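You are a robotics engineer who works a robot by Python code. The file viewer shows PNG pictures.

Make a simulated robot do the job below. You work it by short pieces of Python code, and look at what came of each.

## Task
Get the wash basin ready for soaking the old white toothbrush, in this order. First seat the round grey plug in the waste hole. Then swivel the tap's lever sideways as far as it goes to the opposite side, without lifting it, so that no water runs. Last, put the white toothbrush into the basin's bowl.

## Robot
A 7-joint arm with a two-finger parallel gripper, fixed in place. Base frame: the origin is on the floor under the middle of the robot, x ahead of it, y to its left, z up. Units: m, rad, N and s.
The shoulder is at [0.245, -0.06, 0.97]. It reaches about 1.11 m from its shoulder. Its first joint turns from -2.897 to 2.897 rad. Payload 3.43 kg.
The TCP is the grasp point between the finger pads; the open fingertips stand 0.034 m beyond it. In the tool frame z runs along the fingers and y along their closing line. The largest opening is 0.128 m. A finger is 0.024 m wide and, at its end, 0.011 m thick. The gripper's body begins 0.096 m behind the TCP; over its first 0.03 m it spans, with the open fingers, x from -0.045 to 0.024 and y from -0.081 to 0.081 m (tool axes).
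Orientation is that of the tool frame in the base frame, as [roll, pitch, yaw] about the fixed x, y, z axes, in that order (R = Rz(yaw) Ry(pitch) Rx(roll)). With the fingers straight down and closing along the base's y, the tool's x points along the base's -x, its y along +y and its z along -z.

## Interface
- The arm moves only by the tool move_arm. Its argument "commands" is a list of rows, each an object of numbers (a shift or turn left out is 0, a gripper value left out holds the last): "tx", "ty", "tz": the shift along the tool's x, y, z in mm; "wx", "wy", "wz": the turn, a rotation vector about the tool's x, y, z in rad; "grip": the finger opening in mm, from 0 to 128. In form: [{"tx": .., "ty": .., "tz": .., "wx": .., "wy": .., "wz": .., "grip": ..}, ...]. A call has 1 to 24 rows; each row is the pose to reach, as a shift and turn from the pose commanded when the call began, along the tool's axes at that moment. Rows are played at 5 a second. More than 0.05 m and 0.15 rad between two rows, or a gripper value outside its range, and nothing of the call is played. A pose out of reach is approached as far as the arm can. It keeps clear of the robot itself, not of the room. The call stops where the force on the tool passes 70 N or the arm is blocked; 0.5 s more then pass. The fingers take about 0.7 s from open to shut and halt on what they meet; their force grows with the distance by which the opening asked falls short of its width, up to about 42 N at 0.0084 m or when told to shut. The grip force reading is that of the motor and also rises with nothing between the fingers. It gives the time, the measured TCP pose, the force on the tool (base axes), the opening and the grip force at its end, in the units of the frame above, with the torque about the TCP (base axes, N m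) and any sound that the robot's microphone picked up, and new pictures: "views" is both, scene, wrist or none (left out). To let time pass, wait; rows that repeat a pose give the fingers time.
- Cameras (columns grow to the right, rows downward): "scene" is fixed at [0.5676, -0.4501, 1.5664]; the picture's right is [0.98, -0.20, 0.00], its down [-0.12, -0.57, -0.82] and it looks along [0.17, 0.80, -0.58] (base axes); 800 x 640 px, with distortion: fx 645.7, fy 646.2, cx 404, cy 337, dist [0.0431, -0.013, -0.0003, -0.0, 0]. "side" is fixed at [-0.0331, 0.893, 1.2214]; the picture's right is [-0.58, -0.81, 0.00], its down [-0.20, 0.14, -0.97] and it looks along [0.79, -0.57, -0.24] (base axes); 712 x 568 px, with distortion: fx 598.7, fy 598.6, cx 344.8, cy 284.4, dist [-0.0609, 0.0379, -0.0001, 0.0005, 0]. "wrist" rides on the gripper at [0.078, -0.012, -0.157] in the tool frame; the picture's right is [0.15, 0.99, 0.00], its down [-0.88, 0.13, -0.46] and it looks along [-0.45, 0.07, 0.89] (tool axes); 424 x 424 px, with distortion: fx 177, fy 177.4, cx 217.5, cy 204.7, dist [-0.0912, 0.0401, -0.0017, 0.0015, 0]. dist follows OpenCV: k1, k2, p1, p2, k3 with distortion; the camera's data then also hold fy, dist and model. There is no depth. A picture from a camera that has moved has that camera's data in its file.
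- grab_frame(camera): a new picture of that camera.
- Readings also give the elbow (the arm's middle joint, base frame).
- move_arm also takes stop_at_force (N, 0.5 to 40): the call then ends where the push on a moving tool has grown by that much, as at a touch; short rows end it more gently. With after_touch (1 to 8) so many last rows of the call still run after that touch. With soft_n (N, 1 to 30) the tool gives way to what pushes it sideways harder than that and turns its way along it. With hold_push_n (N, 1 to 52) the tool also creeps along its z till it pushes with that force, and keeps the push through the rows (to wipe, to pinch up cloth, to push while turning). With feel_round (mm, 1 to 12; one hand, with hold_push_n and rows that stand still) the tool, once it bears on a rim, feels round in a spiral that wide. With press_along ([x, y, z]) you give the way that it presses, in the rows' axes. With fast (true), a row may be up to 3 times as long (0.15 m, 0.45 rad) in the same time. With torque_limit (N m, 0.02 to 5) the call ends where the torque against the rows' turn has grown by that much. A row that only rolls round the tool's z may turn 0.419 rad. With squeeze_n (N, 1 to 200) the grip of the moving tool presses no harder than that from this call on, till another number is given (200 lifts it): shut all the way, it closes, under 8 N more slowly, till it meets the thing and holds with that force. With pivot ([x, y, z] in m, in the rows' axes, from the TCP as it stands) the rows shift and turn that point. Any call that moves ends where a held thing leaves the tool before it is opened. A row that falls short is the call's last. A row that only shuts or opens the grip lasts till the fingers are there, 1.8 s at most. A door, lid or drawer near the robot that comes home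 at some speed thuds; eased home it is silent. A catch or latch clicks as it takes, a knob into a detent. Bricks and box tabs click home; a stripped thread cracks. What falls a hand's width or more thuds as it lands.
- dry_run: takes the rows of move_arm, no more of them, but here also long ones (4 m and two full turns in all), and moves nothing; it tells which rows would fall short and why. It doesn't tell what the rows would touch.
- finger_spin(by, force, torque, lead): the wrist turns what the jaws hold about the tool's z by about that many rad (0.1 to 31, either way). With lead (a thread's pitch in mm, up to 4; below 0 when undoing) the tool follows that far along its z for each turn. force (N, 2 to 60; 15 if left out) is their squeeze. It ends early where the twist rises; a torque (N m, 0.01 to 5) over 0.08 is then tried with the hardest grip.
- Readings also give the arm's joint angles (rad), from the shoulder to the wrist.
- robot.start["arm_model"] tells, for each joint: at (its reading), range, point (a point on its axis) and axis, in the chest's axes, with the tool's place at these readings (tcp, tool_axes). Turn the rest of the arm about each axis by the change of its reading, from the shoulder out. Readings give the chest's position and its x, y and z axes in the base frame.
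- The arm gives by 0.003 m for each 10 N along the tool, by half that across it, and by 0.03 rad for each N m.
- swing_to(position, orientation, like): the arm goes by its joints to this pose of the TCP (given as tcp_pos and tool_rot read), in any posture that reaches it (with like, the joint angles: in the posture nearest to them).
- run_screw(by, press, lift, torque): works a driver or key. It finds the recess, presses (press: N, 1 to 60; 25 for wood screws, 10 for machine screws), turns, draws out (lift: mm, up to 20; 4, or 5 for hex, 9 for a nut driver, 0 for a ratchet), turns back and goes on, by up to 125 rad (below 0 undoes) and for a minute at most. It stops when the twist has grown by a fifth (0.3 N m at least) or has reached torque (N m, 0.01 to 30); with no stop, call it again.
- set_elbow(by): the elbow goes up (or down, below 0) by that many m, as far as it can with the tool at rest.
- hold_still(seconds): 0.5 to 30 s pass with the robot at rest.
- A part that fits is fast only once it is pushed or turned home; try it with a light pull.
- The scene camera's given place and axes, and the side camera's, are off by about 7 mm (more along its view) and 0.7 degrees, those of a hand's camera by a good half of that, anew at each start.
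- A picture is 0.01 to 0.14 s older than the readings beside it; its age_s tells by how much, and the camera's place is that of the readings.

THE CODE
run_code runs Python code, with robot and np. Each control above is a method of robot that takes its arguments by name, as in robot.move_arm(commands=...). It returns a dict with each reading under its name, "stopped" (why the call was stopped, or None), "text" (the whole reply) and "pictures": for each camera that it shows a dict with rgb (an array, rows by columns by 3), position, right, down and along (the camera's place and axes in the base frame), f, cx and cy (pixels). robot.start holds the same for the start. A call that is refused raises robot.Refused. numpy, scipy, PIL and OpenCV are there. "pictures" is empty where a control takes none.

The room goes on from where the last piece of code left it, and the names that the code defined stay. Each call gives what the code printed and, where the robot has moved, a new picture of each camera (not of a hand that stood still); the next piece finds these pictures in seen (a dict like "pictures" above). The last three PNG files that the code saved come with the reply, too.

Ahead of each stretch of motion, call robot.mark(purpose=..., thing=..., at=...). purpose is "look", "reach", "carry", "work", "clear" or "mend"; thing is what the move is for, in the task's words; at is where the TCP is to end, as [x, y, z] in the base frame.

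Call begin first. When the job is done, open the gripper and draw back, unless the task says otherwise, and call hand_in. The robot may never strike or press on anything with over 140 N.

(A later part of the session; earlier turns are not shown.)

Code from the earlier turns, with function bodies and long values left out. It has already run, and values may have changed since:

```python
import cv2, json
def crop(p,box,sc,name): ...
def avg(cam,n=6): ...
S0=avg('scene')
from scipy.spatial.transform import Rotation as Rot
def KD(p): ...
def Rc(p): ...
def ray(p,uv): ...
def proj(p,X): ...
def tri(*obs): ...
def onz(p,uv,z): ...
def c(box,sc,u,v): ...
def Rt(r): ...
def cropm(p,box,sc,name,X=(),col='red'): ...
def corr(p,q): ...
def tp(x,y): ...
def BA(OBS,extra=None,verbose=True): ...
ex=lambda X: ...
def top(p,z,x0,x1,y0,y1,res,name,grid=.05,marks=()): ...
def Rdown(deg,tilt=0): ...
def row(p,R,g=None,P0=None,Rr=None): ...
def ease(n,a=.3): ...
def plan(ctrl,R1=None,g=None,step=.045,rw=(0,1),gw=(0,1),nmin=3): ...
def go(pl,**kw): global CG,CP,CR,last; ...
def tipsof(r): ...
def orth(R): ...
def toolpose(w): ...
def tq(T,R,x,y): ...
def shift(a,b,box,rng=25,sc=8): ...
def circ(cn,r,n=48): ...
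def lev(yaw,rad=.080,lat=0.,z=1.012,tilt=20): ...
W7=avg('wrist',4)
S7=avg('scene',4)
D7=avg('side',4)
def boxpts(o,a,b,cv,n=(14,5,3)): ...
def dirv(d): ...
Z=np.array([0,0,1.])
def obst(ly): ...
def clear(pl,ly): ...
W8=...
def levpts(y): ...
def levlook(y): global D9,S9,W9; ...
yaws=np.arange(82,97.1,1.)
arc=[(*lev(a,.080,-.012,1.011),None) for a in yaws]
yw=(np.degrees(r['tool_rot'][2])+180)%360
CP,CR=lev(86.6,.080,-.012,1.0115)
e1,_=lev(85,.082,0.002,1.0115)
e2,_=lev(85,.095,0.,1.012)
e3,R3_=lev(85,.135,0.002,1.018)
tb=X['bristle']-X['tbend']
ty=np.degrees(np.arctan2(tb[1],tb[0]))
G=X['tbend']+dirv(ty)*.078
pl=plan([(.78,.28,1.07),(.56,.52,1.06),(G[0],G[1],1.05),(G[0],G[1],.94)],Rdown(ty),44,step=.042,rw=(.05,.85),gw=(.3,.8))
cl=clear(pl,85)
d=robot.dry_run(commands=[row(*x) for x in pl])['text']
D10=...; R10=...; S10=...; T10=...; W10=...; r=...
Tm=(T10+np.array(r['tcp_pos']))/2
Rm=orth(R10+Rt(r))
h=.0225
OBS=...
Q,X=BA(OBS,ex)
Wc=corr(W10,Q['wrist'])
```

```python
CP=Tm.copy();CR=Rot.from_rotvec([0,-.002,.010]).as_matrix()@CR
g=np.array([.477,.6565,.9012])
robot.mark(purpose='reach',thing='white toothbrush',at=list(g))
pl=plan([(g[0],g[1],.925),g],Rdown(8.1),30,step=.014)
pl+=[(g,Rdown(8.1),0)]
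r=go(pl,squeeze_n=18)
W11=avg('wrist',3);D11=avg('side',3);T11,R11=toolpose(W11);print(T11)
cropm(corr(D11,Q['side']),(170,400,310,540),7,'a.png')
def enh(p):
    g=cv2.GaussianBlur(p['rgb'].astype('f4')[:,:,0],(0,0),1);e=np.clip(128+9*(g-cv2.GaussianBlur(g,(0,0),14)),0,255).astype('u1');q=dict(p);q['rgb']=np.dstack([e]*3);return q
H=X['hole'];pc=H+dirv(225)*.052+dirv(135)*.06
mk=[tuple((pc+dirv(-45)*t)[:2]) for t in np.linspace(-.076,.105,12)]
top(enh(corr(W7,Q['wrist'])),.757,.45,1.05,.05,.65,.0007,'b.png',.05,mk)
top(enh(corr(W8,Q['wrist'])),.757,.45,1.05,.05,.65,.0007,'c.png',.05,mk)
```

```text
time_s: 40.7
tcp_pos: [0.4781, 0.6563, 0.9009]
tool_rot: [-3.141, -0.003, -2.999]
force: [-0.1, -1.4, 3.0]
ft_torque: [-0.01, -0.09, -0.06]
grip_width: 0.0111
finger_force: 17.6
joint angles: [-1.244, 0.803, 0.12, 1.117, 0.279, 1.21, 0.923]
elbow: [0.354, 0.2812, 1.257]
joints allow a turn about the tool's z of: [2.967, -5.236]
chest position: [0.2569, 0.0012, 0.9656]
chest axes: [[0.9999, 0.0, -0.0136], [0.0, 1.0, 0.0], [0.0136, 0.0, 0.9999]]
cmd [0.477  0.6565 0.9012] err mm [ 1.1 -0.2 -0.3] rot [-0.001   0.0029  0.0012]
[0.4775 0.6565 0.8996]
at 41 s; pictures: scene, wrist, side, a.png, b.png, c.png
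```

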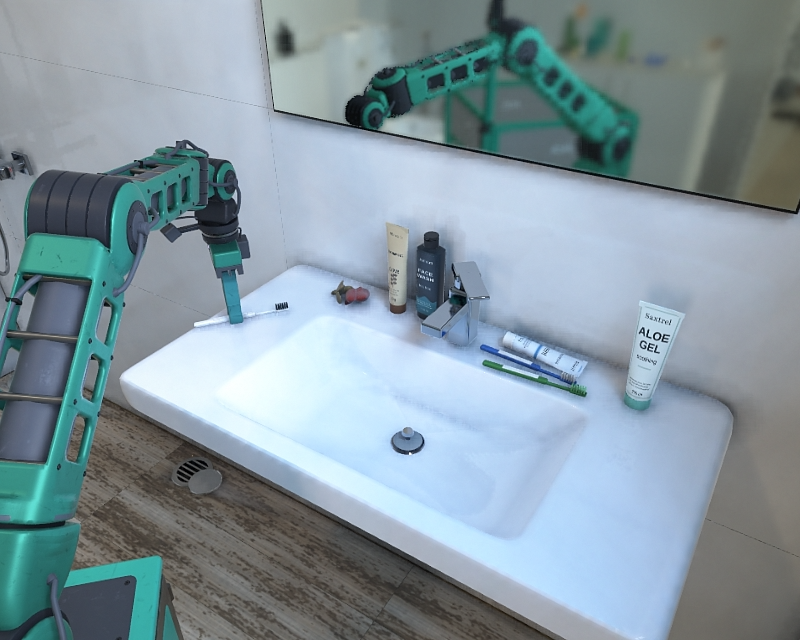

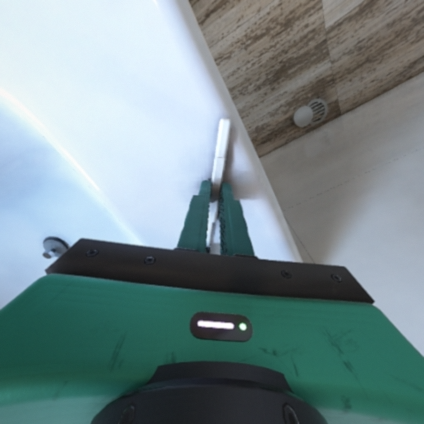

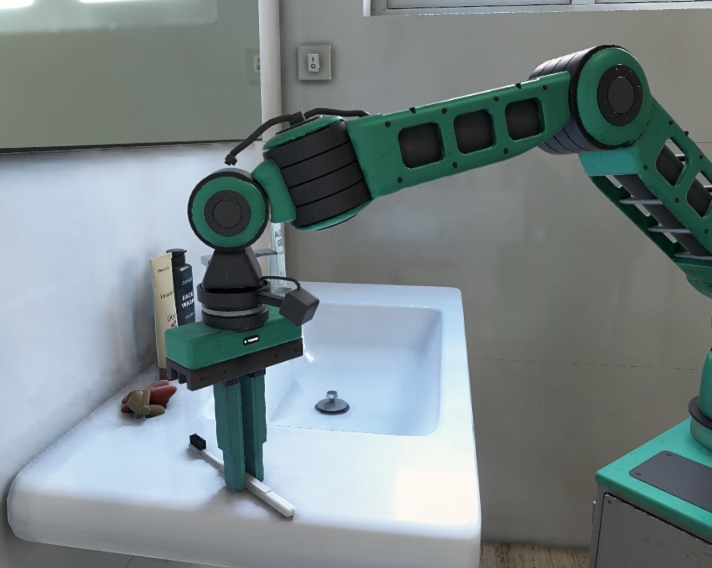

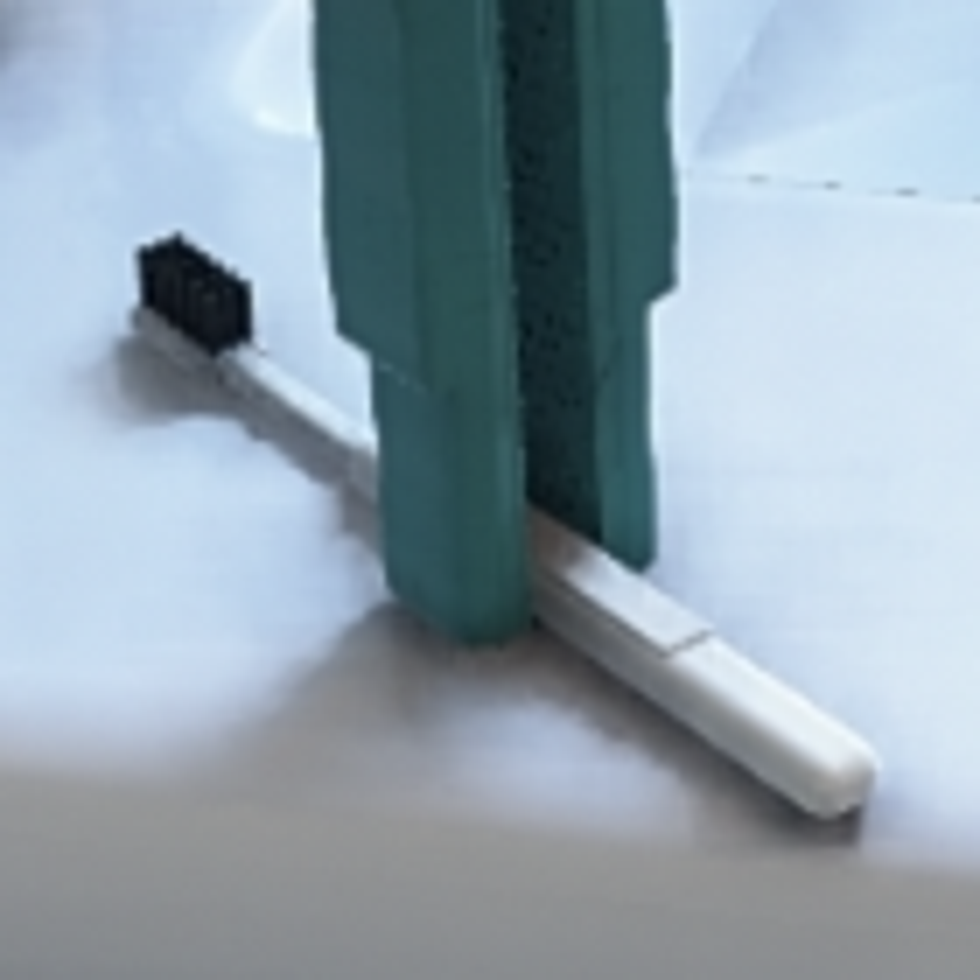

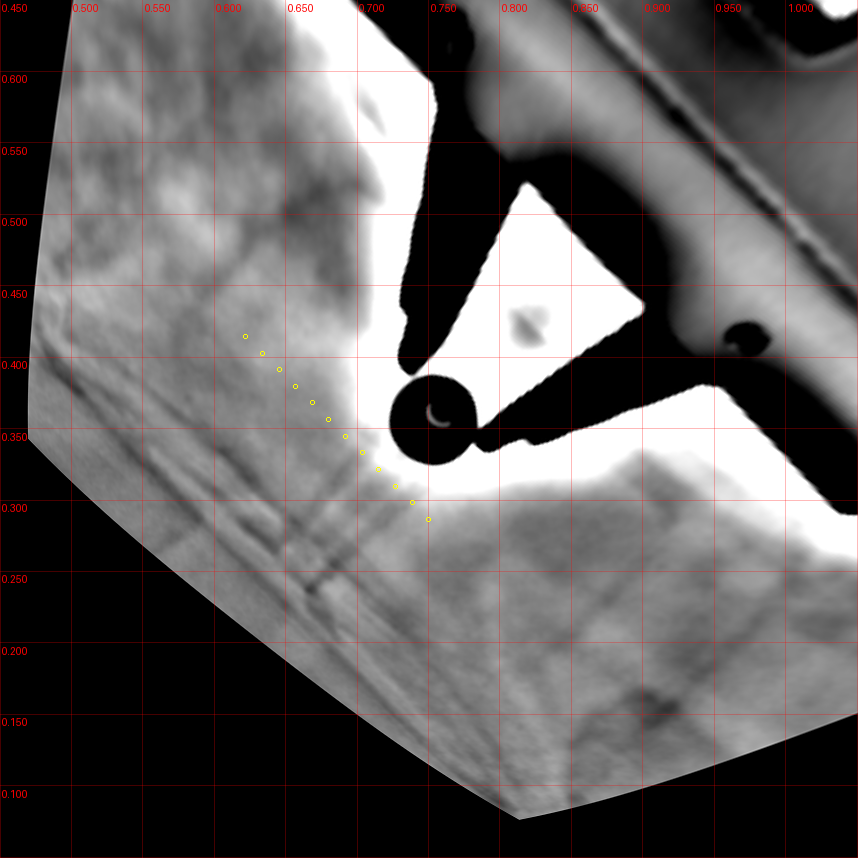

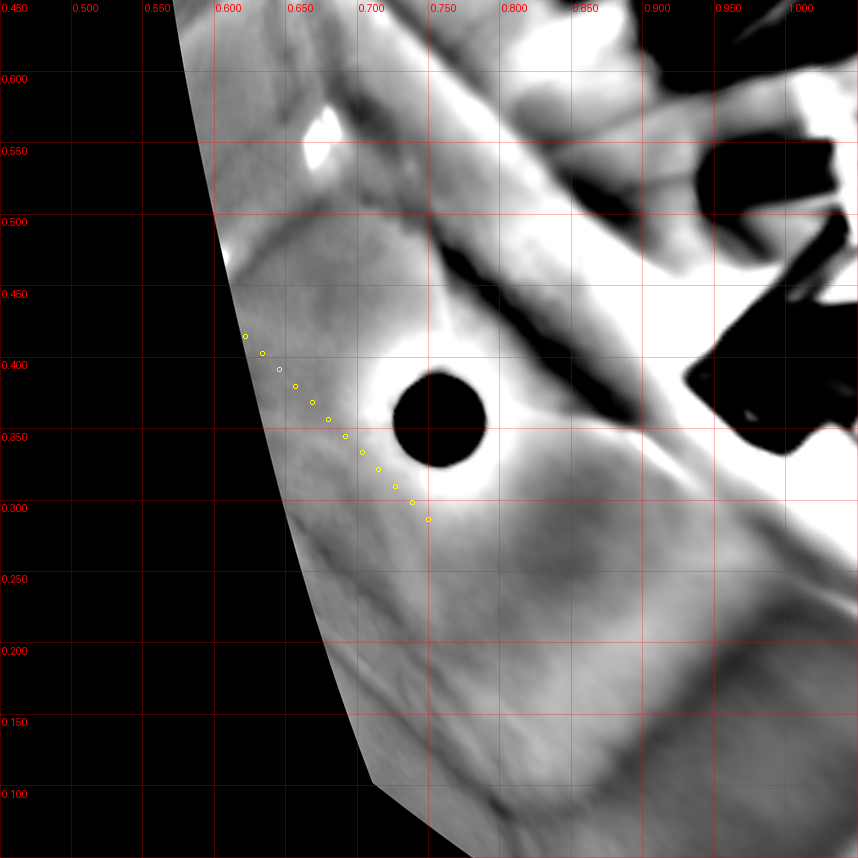

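```python
pc=H+dirv(225)*.058+dirv(135)*.045
pl=plan([(.477,.6565,1.02),(.58,.48,.99),(pc[0],pc[1],.98),(pc[0],pc[1],.818)],Rdown(-45),None,step=.036,rw=(.1,.75))
for p,R,_ in pl:
    ends=[p+R@np.array([x,0,.035]) for x in(.076,-.105)]
    print(p,[np.array([(e-H)@dirv(135),(e-H)@dirv(45),e[2]]).round(3) for e in ends])
cl=clear(pl,85);print(cl)
d=robot.dry_run(commands=[row(*x) for x in pl])['text'];print(d)
if d.startswith('every') and min(v[0] for v in cl.values())>.03:
    robot.mark(purpose='carry',thing='white toothbrush',at=[pc[0],pc[1],.796])
    r=go(pl)
    if not r['stopped'] and r['grip_width']>.008 and np.linalg.norm(r['force'])<2:
        pl=[(CP-Z*z,CR,None) for z in np.r_[.003,.006,.009,np.arange(.011,.034,.0015)]]
        r=go(pl,stop_at_force=3)
    W12=avg('wrist',3);D12=avg('side',3);S12=avg('scene',3)
    cropm(corr(S12,Q['scene']),(300,370,460,500),6,'a.png')
    cropm(corr(D12,Q['side']),(300,350,420,460),8,'b.png')
```

```text
[0.4771 0.6564 0.9063] [array([ 0.455, -0.044,  0.871]), array([0.347, 0.1  , 0.871])]
[0.4783 0.6544 0.9211] [array([ 0.453, -0.045,  0.886]), array([0.344, 0.1  , 0.886])]
[0.4834 0.6456 0.9423] [array([ 0.443, -0.047,  0.907]), array([0.334, 0.097, 0.907])]
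[0.4952 0.6263 0.962 ] [array([ 0.425, -0.05 ,  0.927]), array([0.307, 0.088, 0.927])]
[0.5118 0.5993 0.9749] [array([ 0.4  , -0.052,  0.94 ]), array([0.269, 0.073, 0.94 ])]
[0.5304 0.5696 0.9812] [array([ 0.371, -0.054,  0.946]), array([0.228, 0.057, 0.946])]
[0.5495 0.5396 0.9829] [array([ 0.34 , -0.055,  0.948]), array([0.187, 0.041, 0.948])]
[0.5689 0.5098 0.9811] [array([ 0.309, -0.056,  0.946]), array([0.147, 0.024, 0.946])]
[0.5883 0.4803 0.9761] [array([ 0.278, -0.056,  0.941]), array([0.108, 0.007, 0.941])]
[0.6076 0.4516 0.9679] [array([ 0.246, -0.055,  0.933]), array([ 0.071, -0.01 ,  0.933])]
[0.6265 0.4239 0.9559] [array([ 0.215, -0.054,  0.921]), array([ 0.036, -0.026,  0.921])]
[0.6445 0.398  0.9393] [array([ 0.184, -0.052,  0.904]), array([ 0.004, -0.042,  0.904])]
[0.6605 0.3756 0.9169] [array([ 0.157, -0.052,  0.882]), array([-0.024, -0.052,  0.882])]
[0.6723 0.3591 0.8893] [array([ 0.137, -0.056,  0.854]), array([-0.044, -0.056,  0.854])]
[0.679  0.3502 0.8613] [array([ 0.126, -0.057,  0.826]), array([-0.055, -0.057,  0.826])]
[0.6815 0.3467 0.8381] [array([ 0.122, -0.058,  0.803]), array([-0.059, -0.058,  0.803])]
[0.6821 0.346  0.8231] [array([ 0.121, -0.058,  0.788]), array([-0.06 , -0.058,  0.788])]
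[0.6822 0.3459 0.818 ] [array([ 0.121, -0.058,  0.783]), array([-0.06 , -0.058,  0.783])]
{'spout': (np.float64(0.047), 14), 'lever': (np.float64(0.095), 15), 'bottles': (np.float64(0.137), 8), 'wall': (np.float64(0.181), 5)}
every row is in reach
time_s: 44.8
tcp_pos: [0.6827, 0.3449, 0.8171]
tool_rot: [-3.137, 0.004, 2.356]
force: [0.9, 0.6, -0.7]
ft_torque: [0.0, -0.02, -0.01]
grip_width: 0.011
finger_force: 17.4
joint angles: [-0.593, 0.564, 0.274, 1.815, 0.218, 0.763, 1.457]
elbow: [0.4712, 0.1023, 1.3322]
joints allow a turn about the tool's z of: [1.745, -4.712]
chest position: [0.257, 0.0012, 0.9655]
chest axes: [[0.9999, 0.0, -0.0137], [0.0, 1.0, 0.0], [0.0137, 0.0, 0.9999]]
cmd [0.6822 0.3459 0.818 ] err mm [ 0.5364 -1.0001 -0.9   ] rot [-0.0061  0.0004 -0.0002]
time_s: 48.1
tcp_pos: [0.6824, 0.3447, 0.7948]
tool_rot: [-3.139, 0.002, 2.356]
force: [0.1, -0.7, -0.9]
ft_torque: [0.03, 0.02, 0.0]
grip_width: 0.011
finger_force: 17.3
joint angles: [-0.592, 0.597, 0.272, 1.824, 0.218, 0.719, 1.457]
elbow: [0.4768, 0.1093, 1.3248]
joints allow a turn about the tool's z of: [1.745, -4.712]
chest position: [0.257, 0.0012, 0.9656]
chest axes: [[0.9999, 0.0, -0.0137], [0.0, 1.0, 0.0], [0.0137, 0.0, 0.9999]]
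stopped in row 14: the force on the tool changed by as much as was asked; the commanded pose now lies on the row's line, as far along as the tool got
cmd [0.6824 0.3447 0.7948] err mm [0. 0. 0.] rot [-0.0032  0.0004 -0.0002]
at 48 s; pictures: scene, wrist, side, a.png, b.png
```

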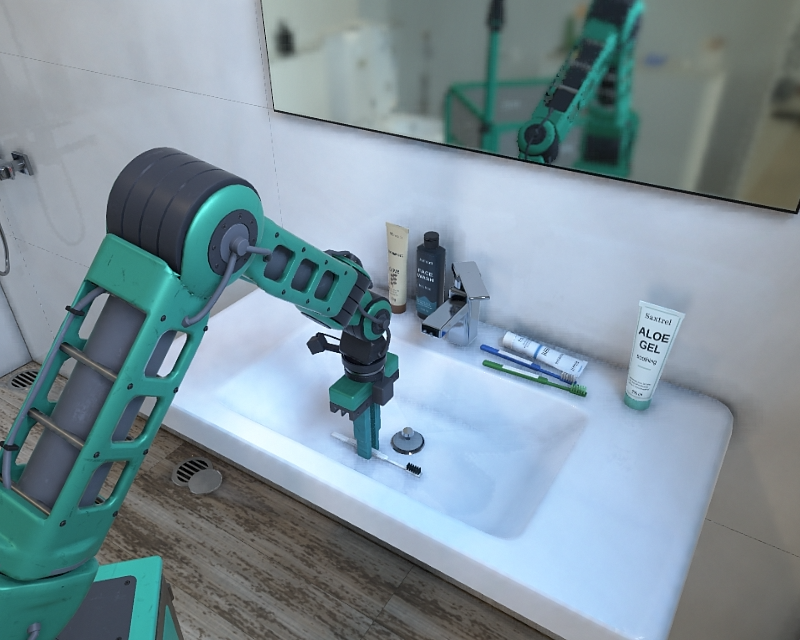

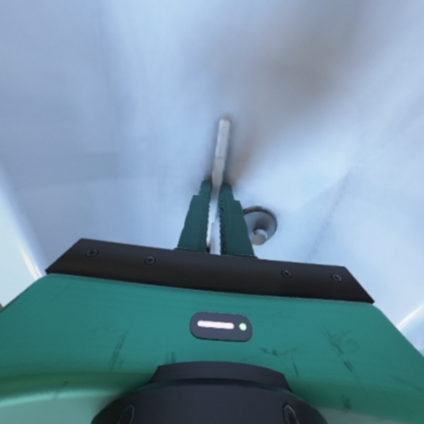

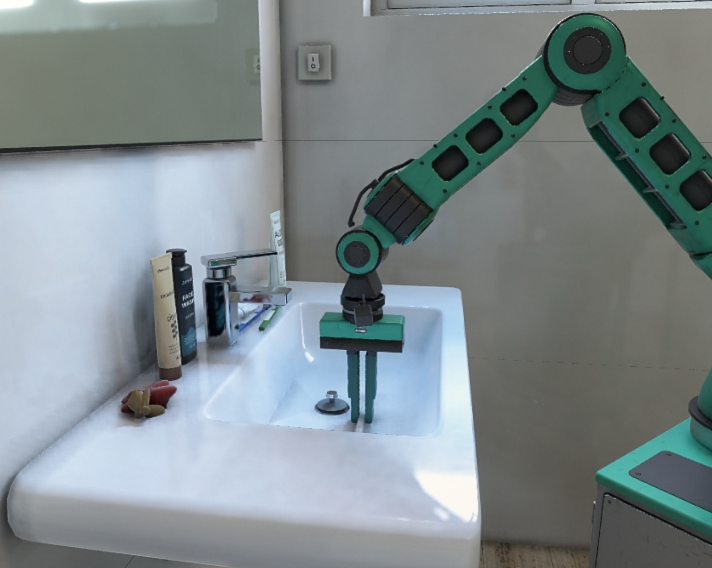

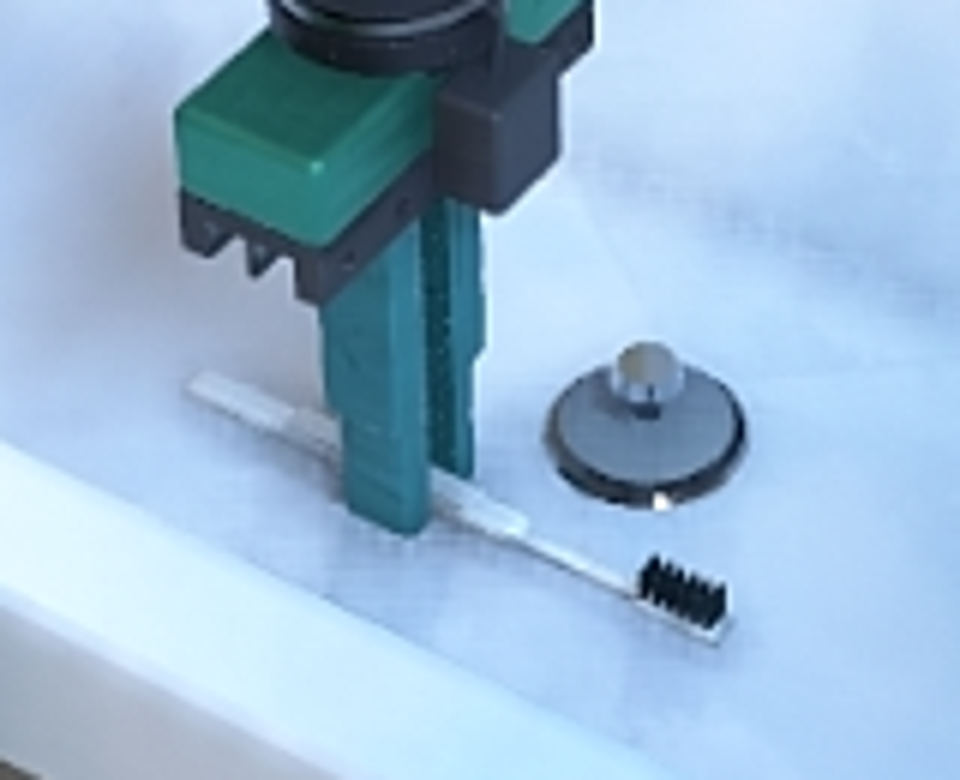

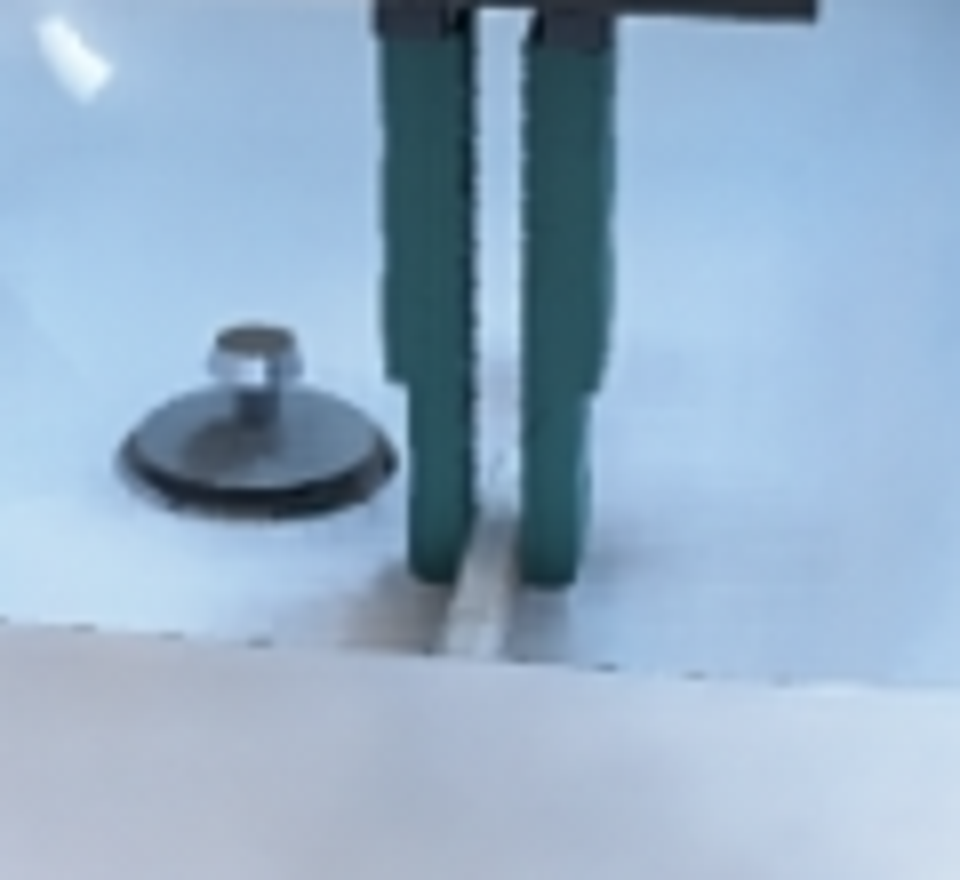

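```python
end=np.array([.59,.27,1.07])
robot.mark(purpose='clear',thing='white toothbrush',at=list(end))
CG=28.
pl=[(CP.copy(),CR,28.)]+plan([CP+Z*.13,CP+Z*.22+np.array([-.02,-.02,0]),end],CR,80,step=.04,gw=(.25,.9))
print(clear(pl,85));d=robot.dry_run(commands=[row(*x) for x in pl])['text'];print(d)
r=go(pl)
W13=avg('wrist',3);D13=avg('side',4);S13=avg('scene',4)
cropm(corr(S13,Q['scene']),(310,210,530,500),4,'a.png')
cropm(corr(D13,Q['side']),(140,220,420,460),4,'b.png')
print('plug',shift(S7,S13,(392,425,424,455),5),shift(D7,D13,(316,388,350,416),5),'lever',shift(S10,S13,(450,258,494,304),5))
for n,bx in dict(tube=(384,222,410,315),bottle=(416,230,446,262),toy=(330,280,372,306),brushes=(480,330,590,398),aloe=(622,300,686,410)).items(): print(n,shift(S0,S13,bx,5,4))
```

```text
{'spout': (np.float64(0.048), 0), 'lever': (np.float64(0.096), 3), 'bottles': (np.float64(0.181), 0), 'wall': (np.float64(0.239), 0)}
every row is in reach
time_s: 51.4
tcp_pos: [0.5889, 0.2701, 1.0702]
tool_rot: [-3.14, 0.001, 2.358]
force: [-0.2, 0.0, 0.3]
ft_torque: [-0.01, 0.01, 0.01]
grip_width: 0.0799
finger_force: 0.0
joint angles: [-0.471, 0.065, 0.356, 1.843, 0.099, 1.229, 1.518]
elbow: [0.3003, -0.0165, 1.4223]
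joints allow a turn about the tool's z of: [1.571, -4.538]
chest position: [0.2569, 0.0012, 0.9656]
chest axes: [[0.9999, 0.0, -0.0136], [0.0, 1.0, 0.0], [0.0136, 0.0, 0.9999]]
cmd [0.59 0.27 1.07] err mm [-1.1  0.1  0.2] rot [-0.0018  0.0004  0.0018]
plug (array([0., 0.]), 0.9832364916801453) (array([0., 0.]), 0.9917130470275879) lever (array([0., 0.]), 0.9940505027770996)
tube (array([0., 0.]), 0.975537121295929)
bottle (array([0., 0.]), 0.9987055063247681)
toy (array([0.25, 0.  ]), 0.8807782530784607)
brushes (array([0., 0.]), 0.9987227320671082)
aloe (array([0., 0.]), 0.9996774792671204)
at 51 s; pictures: scene, wrist, side, a.png, b.png
```

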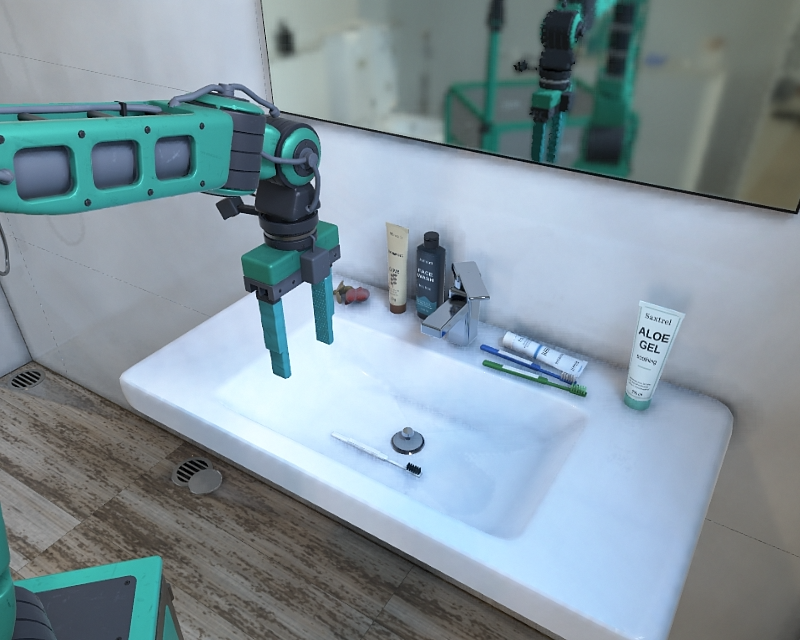

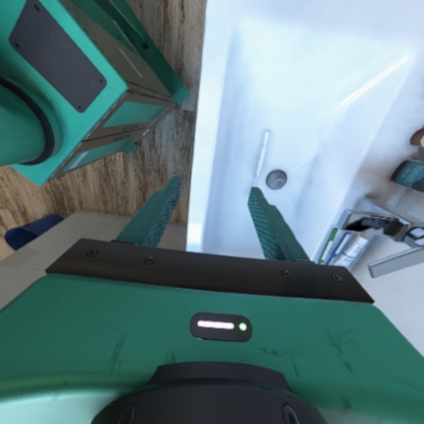

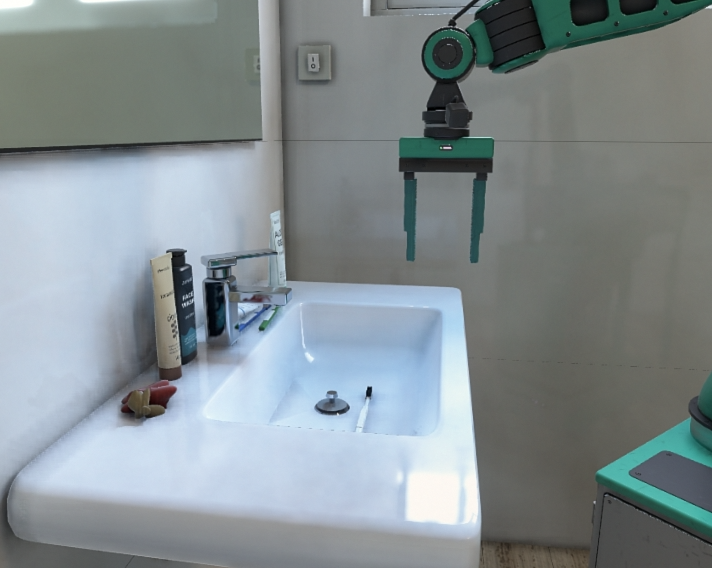

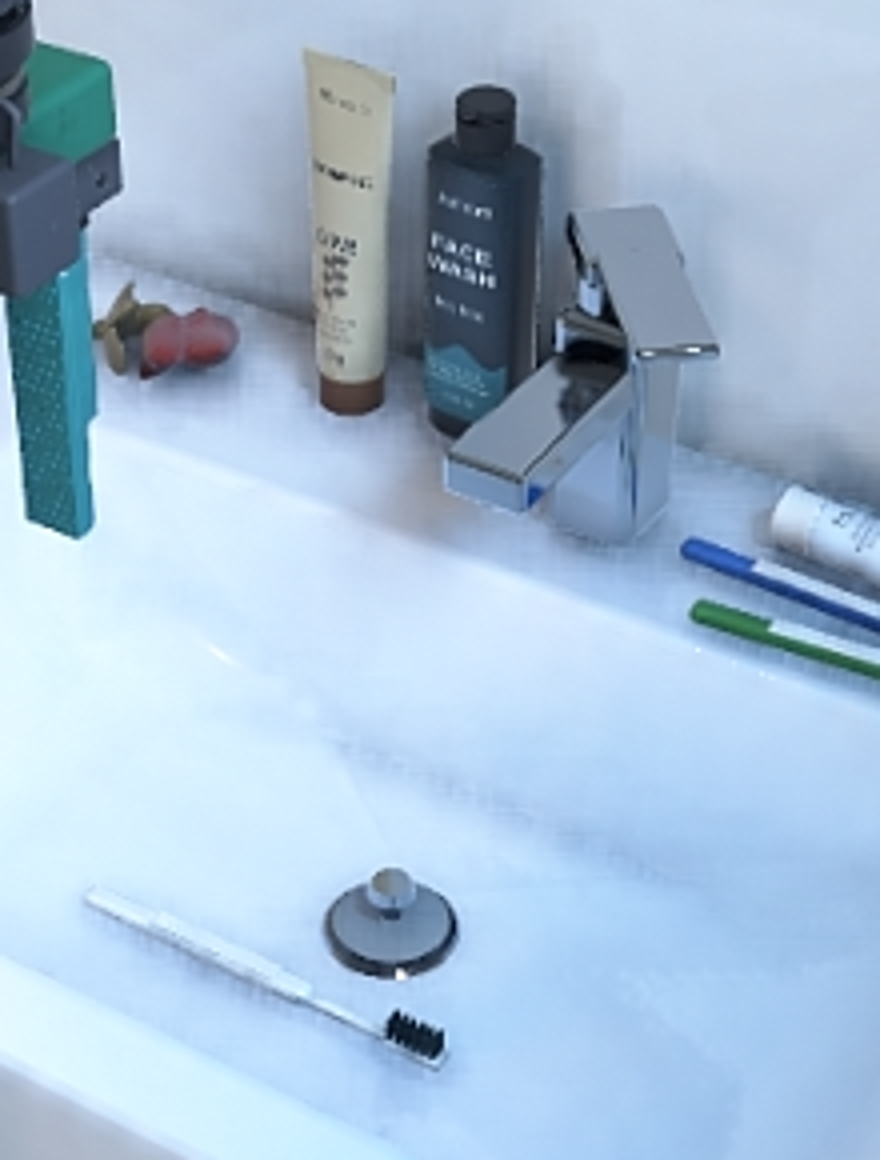

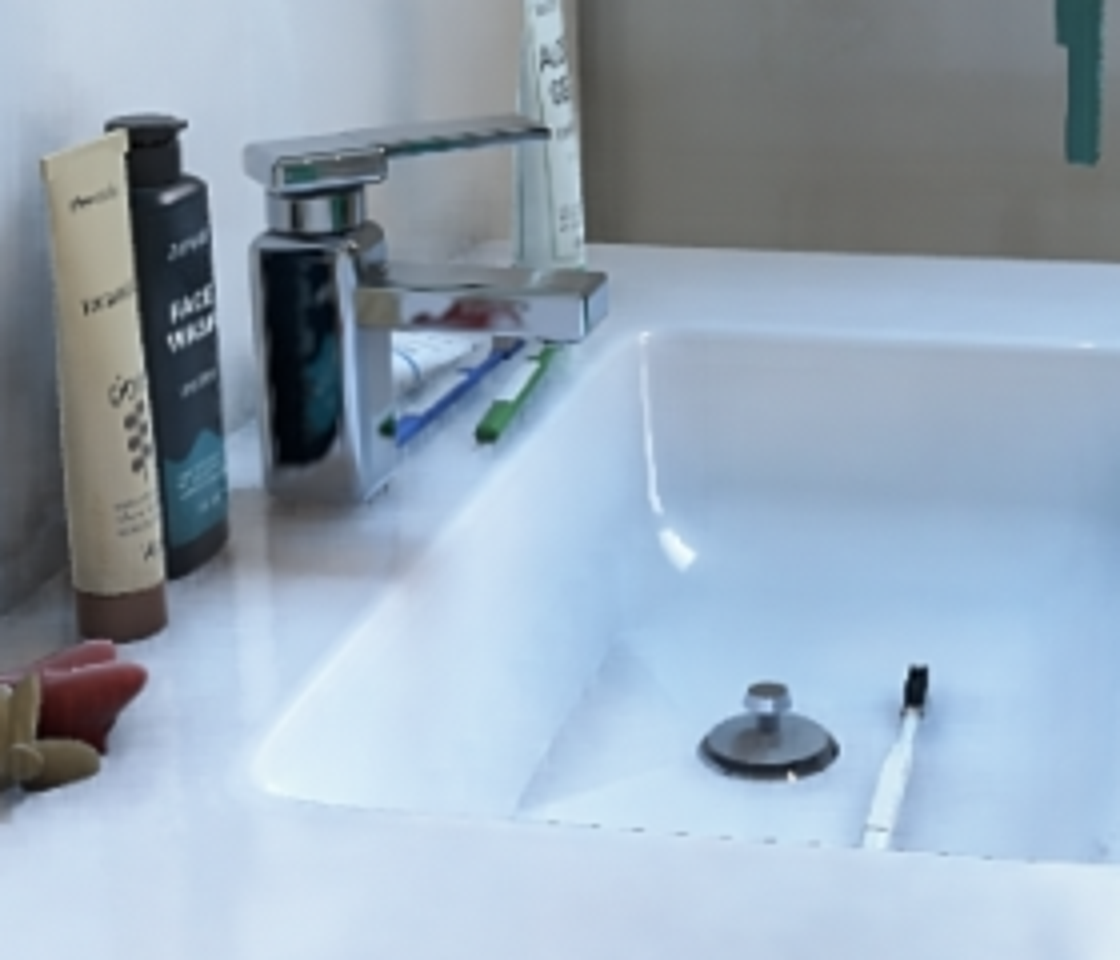

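Request:
hand_in()

```text
Handed in.
```

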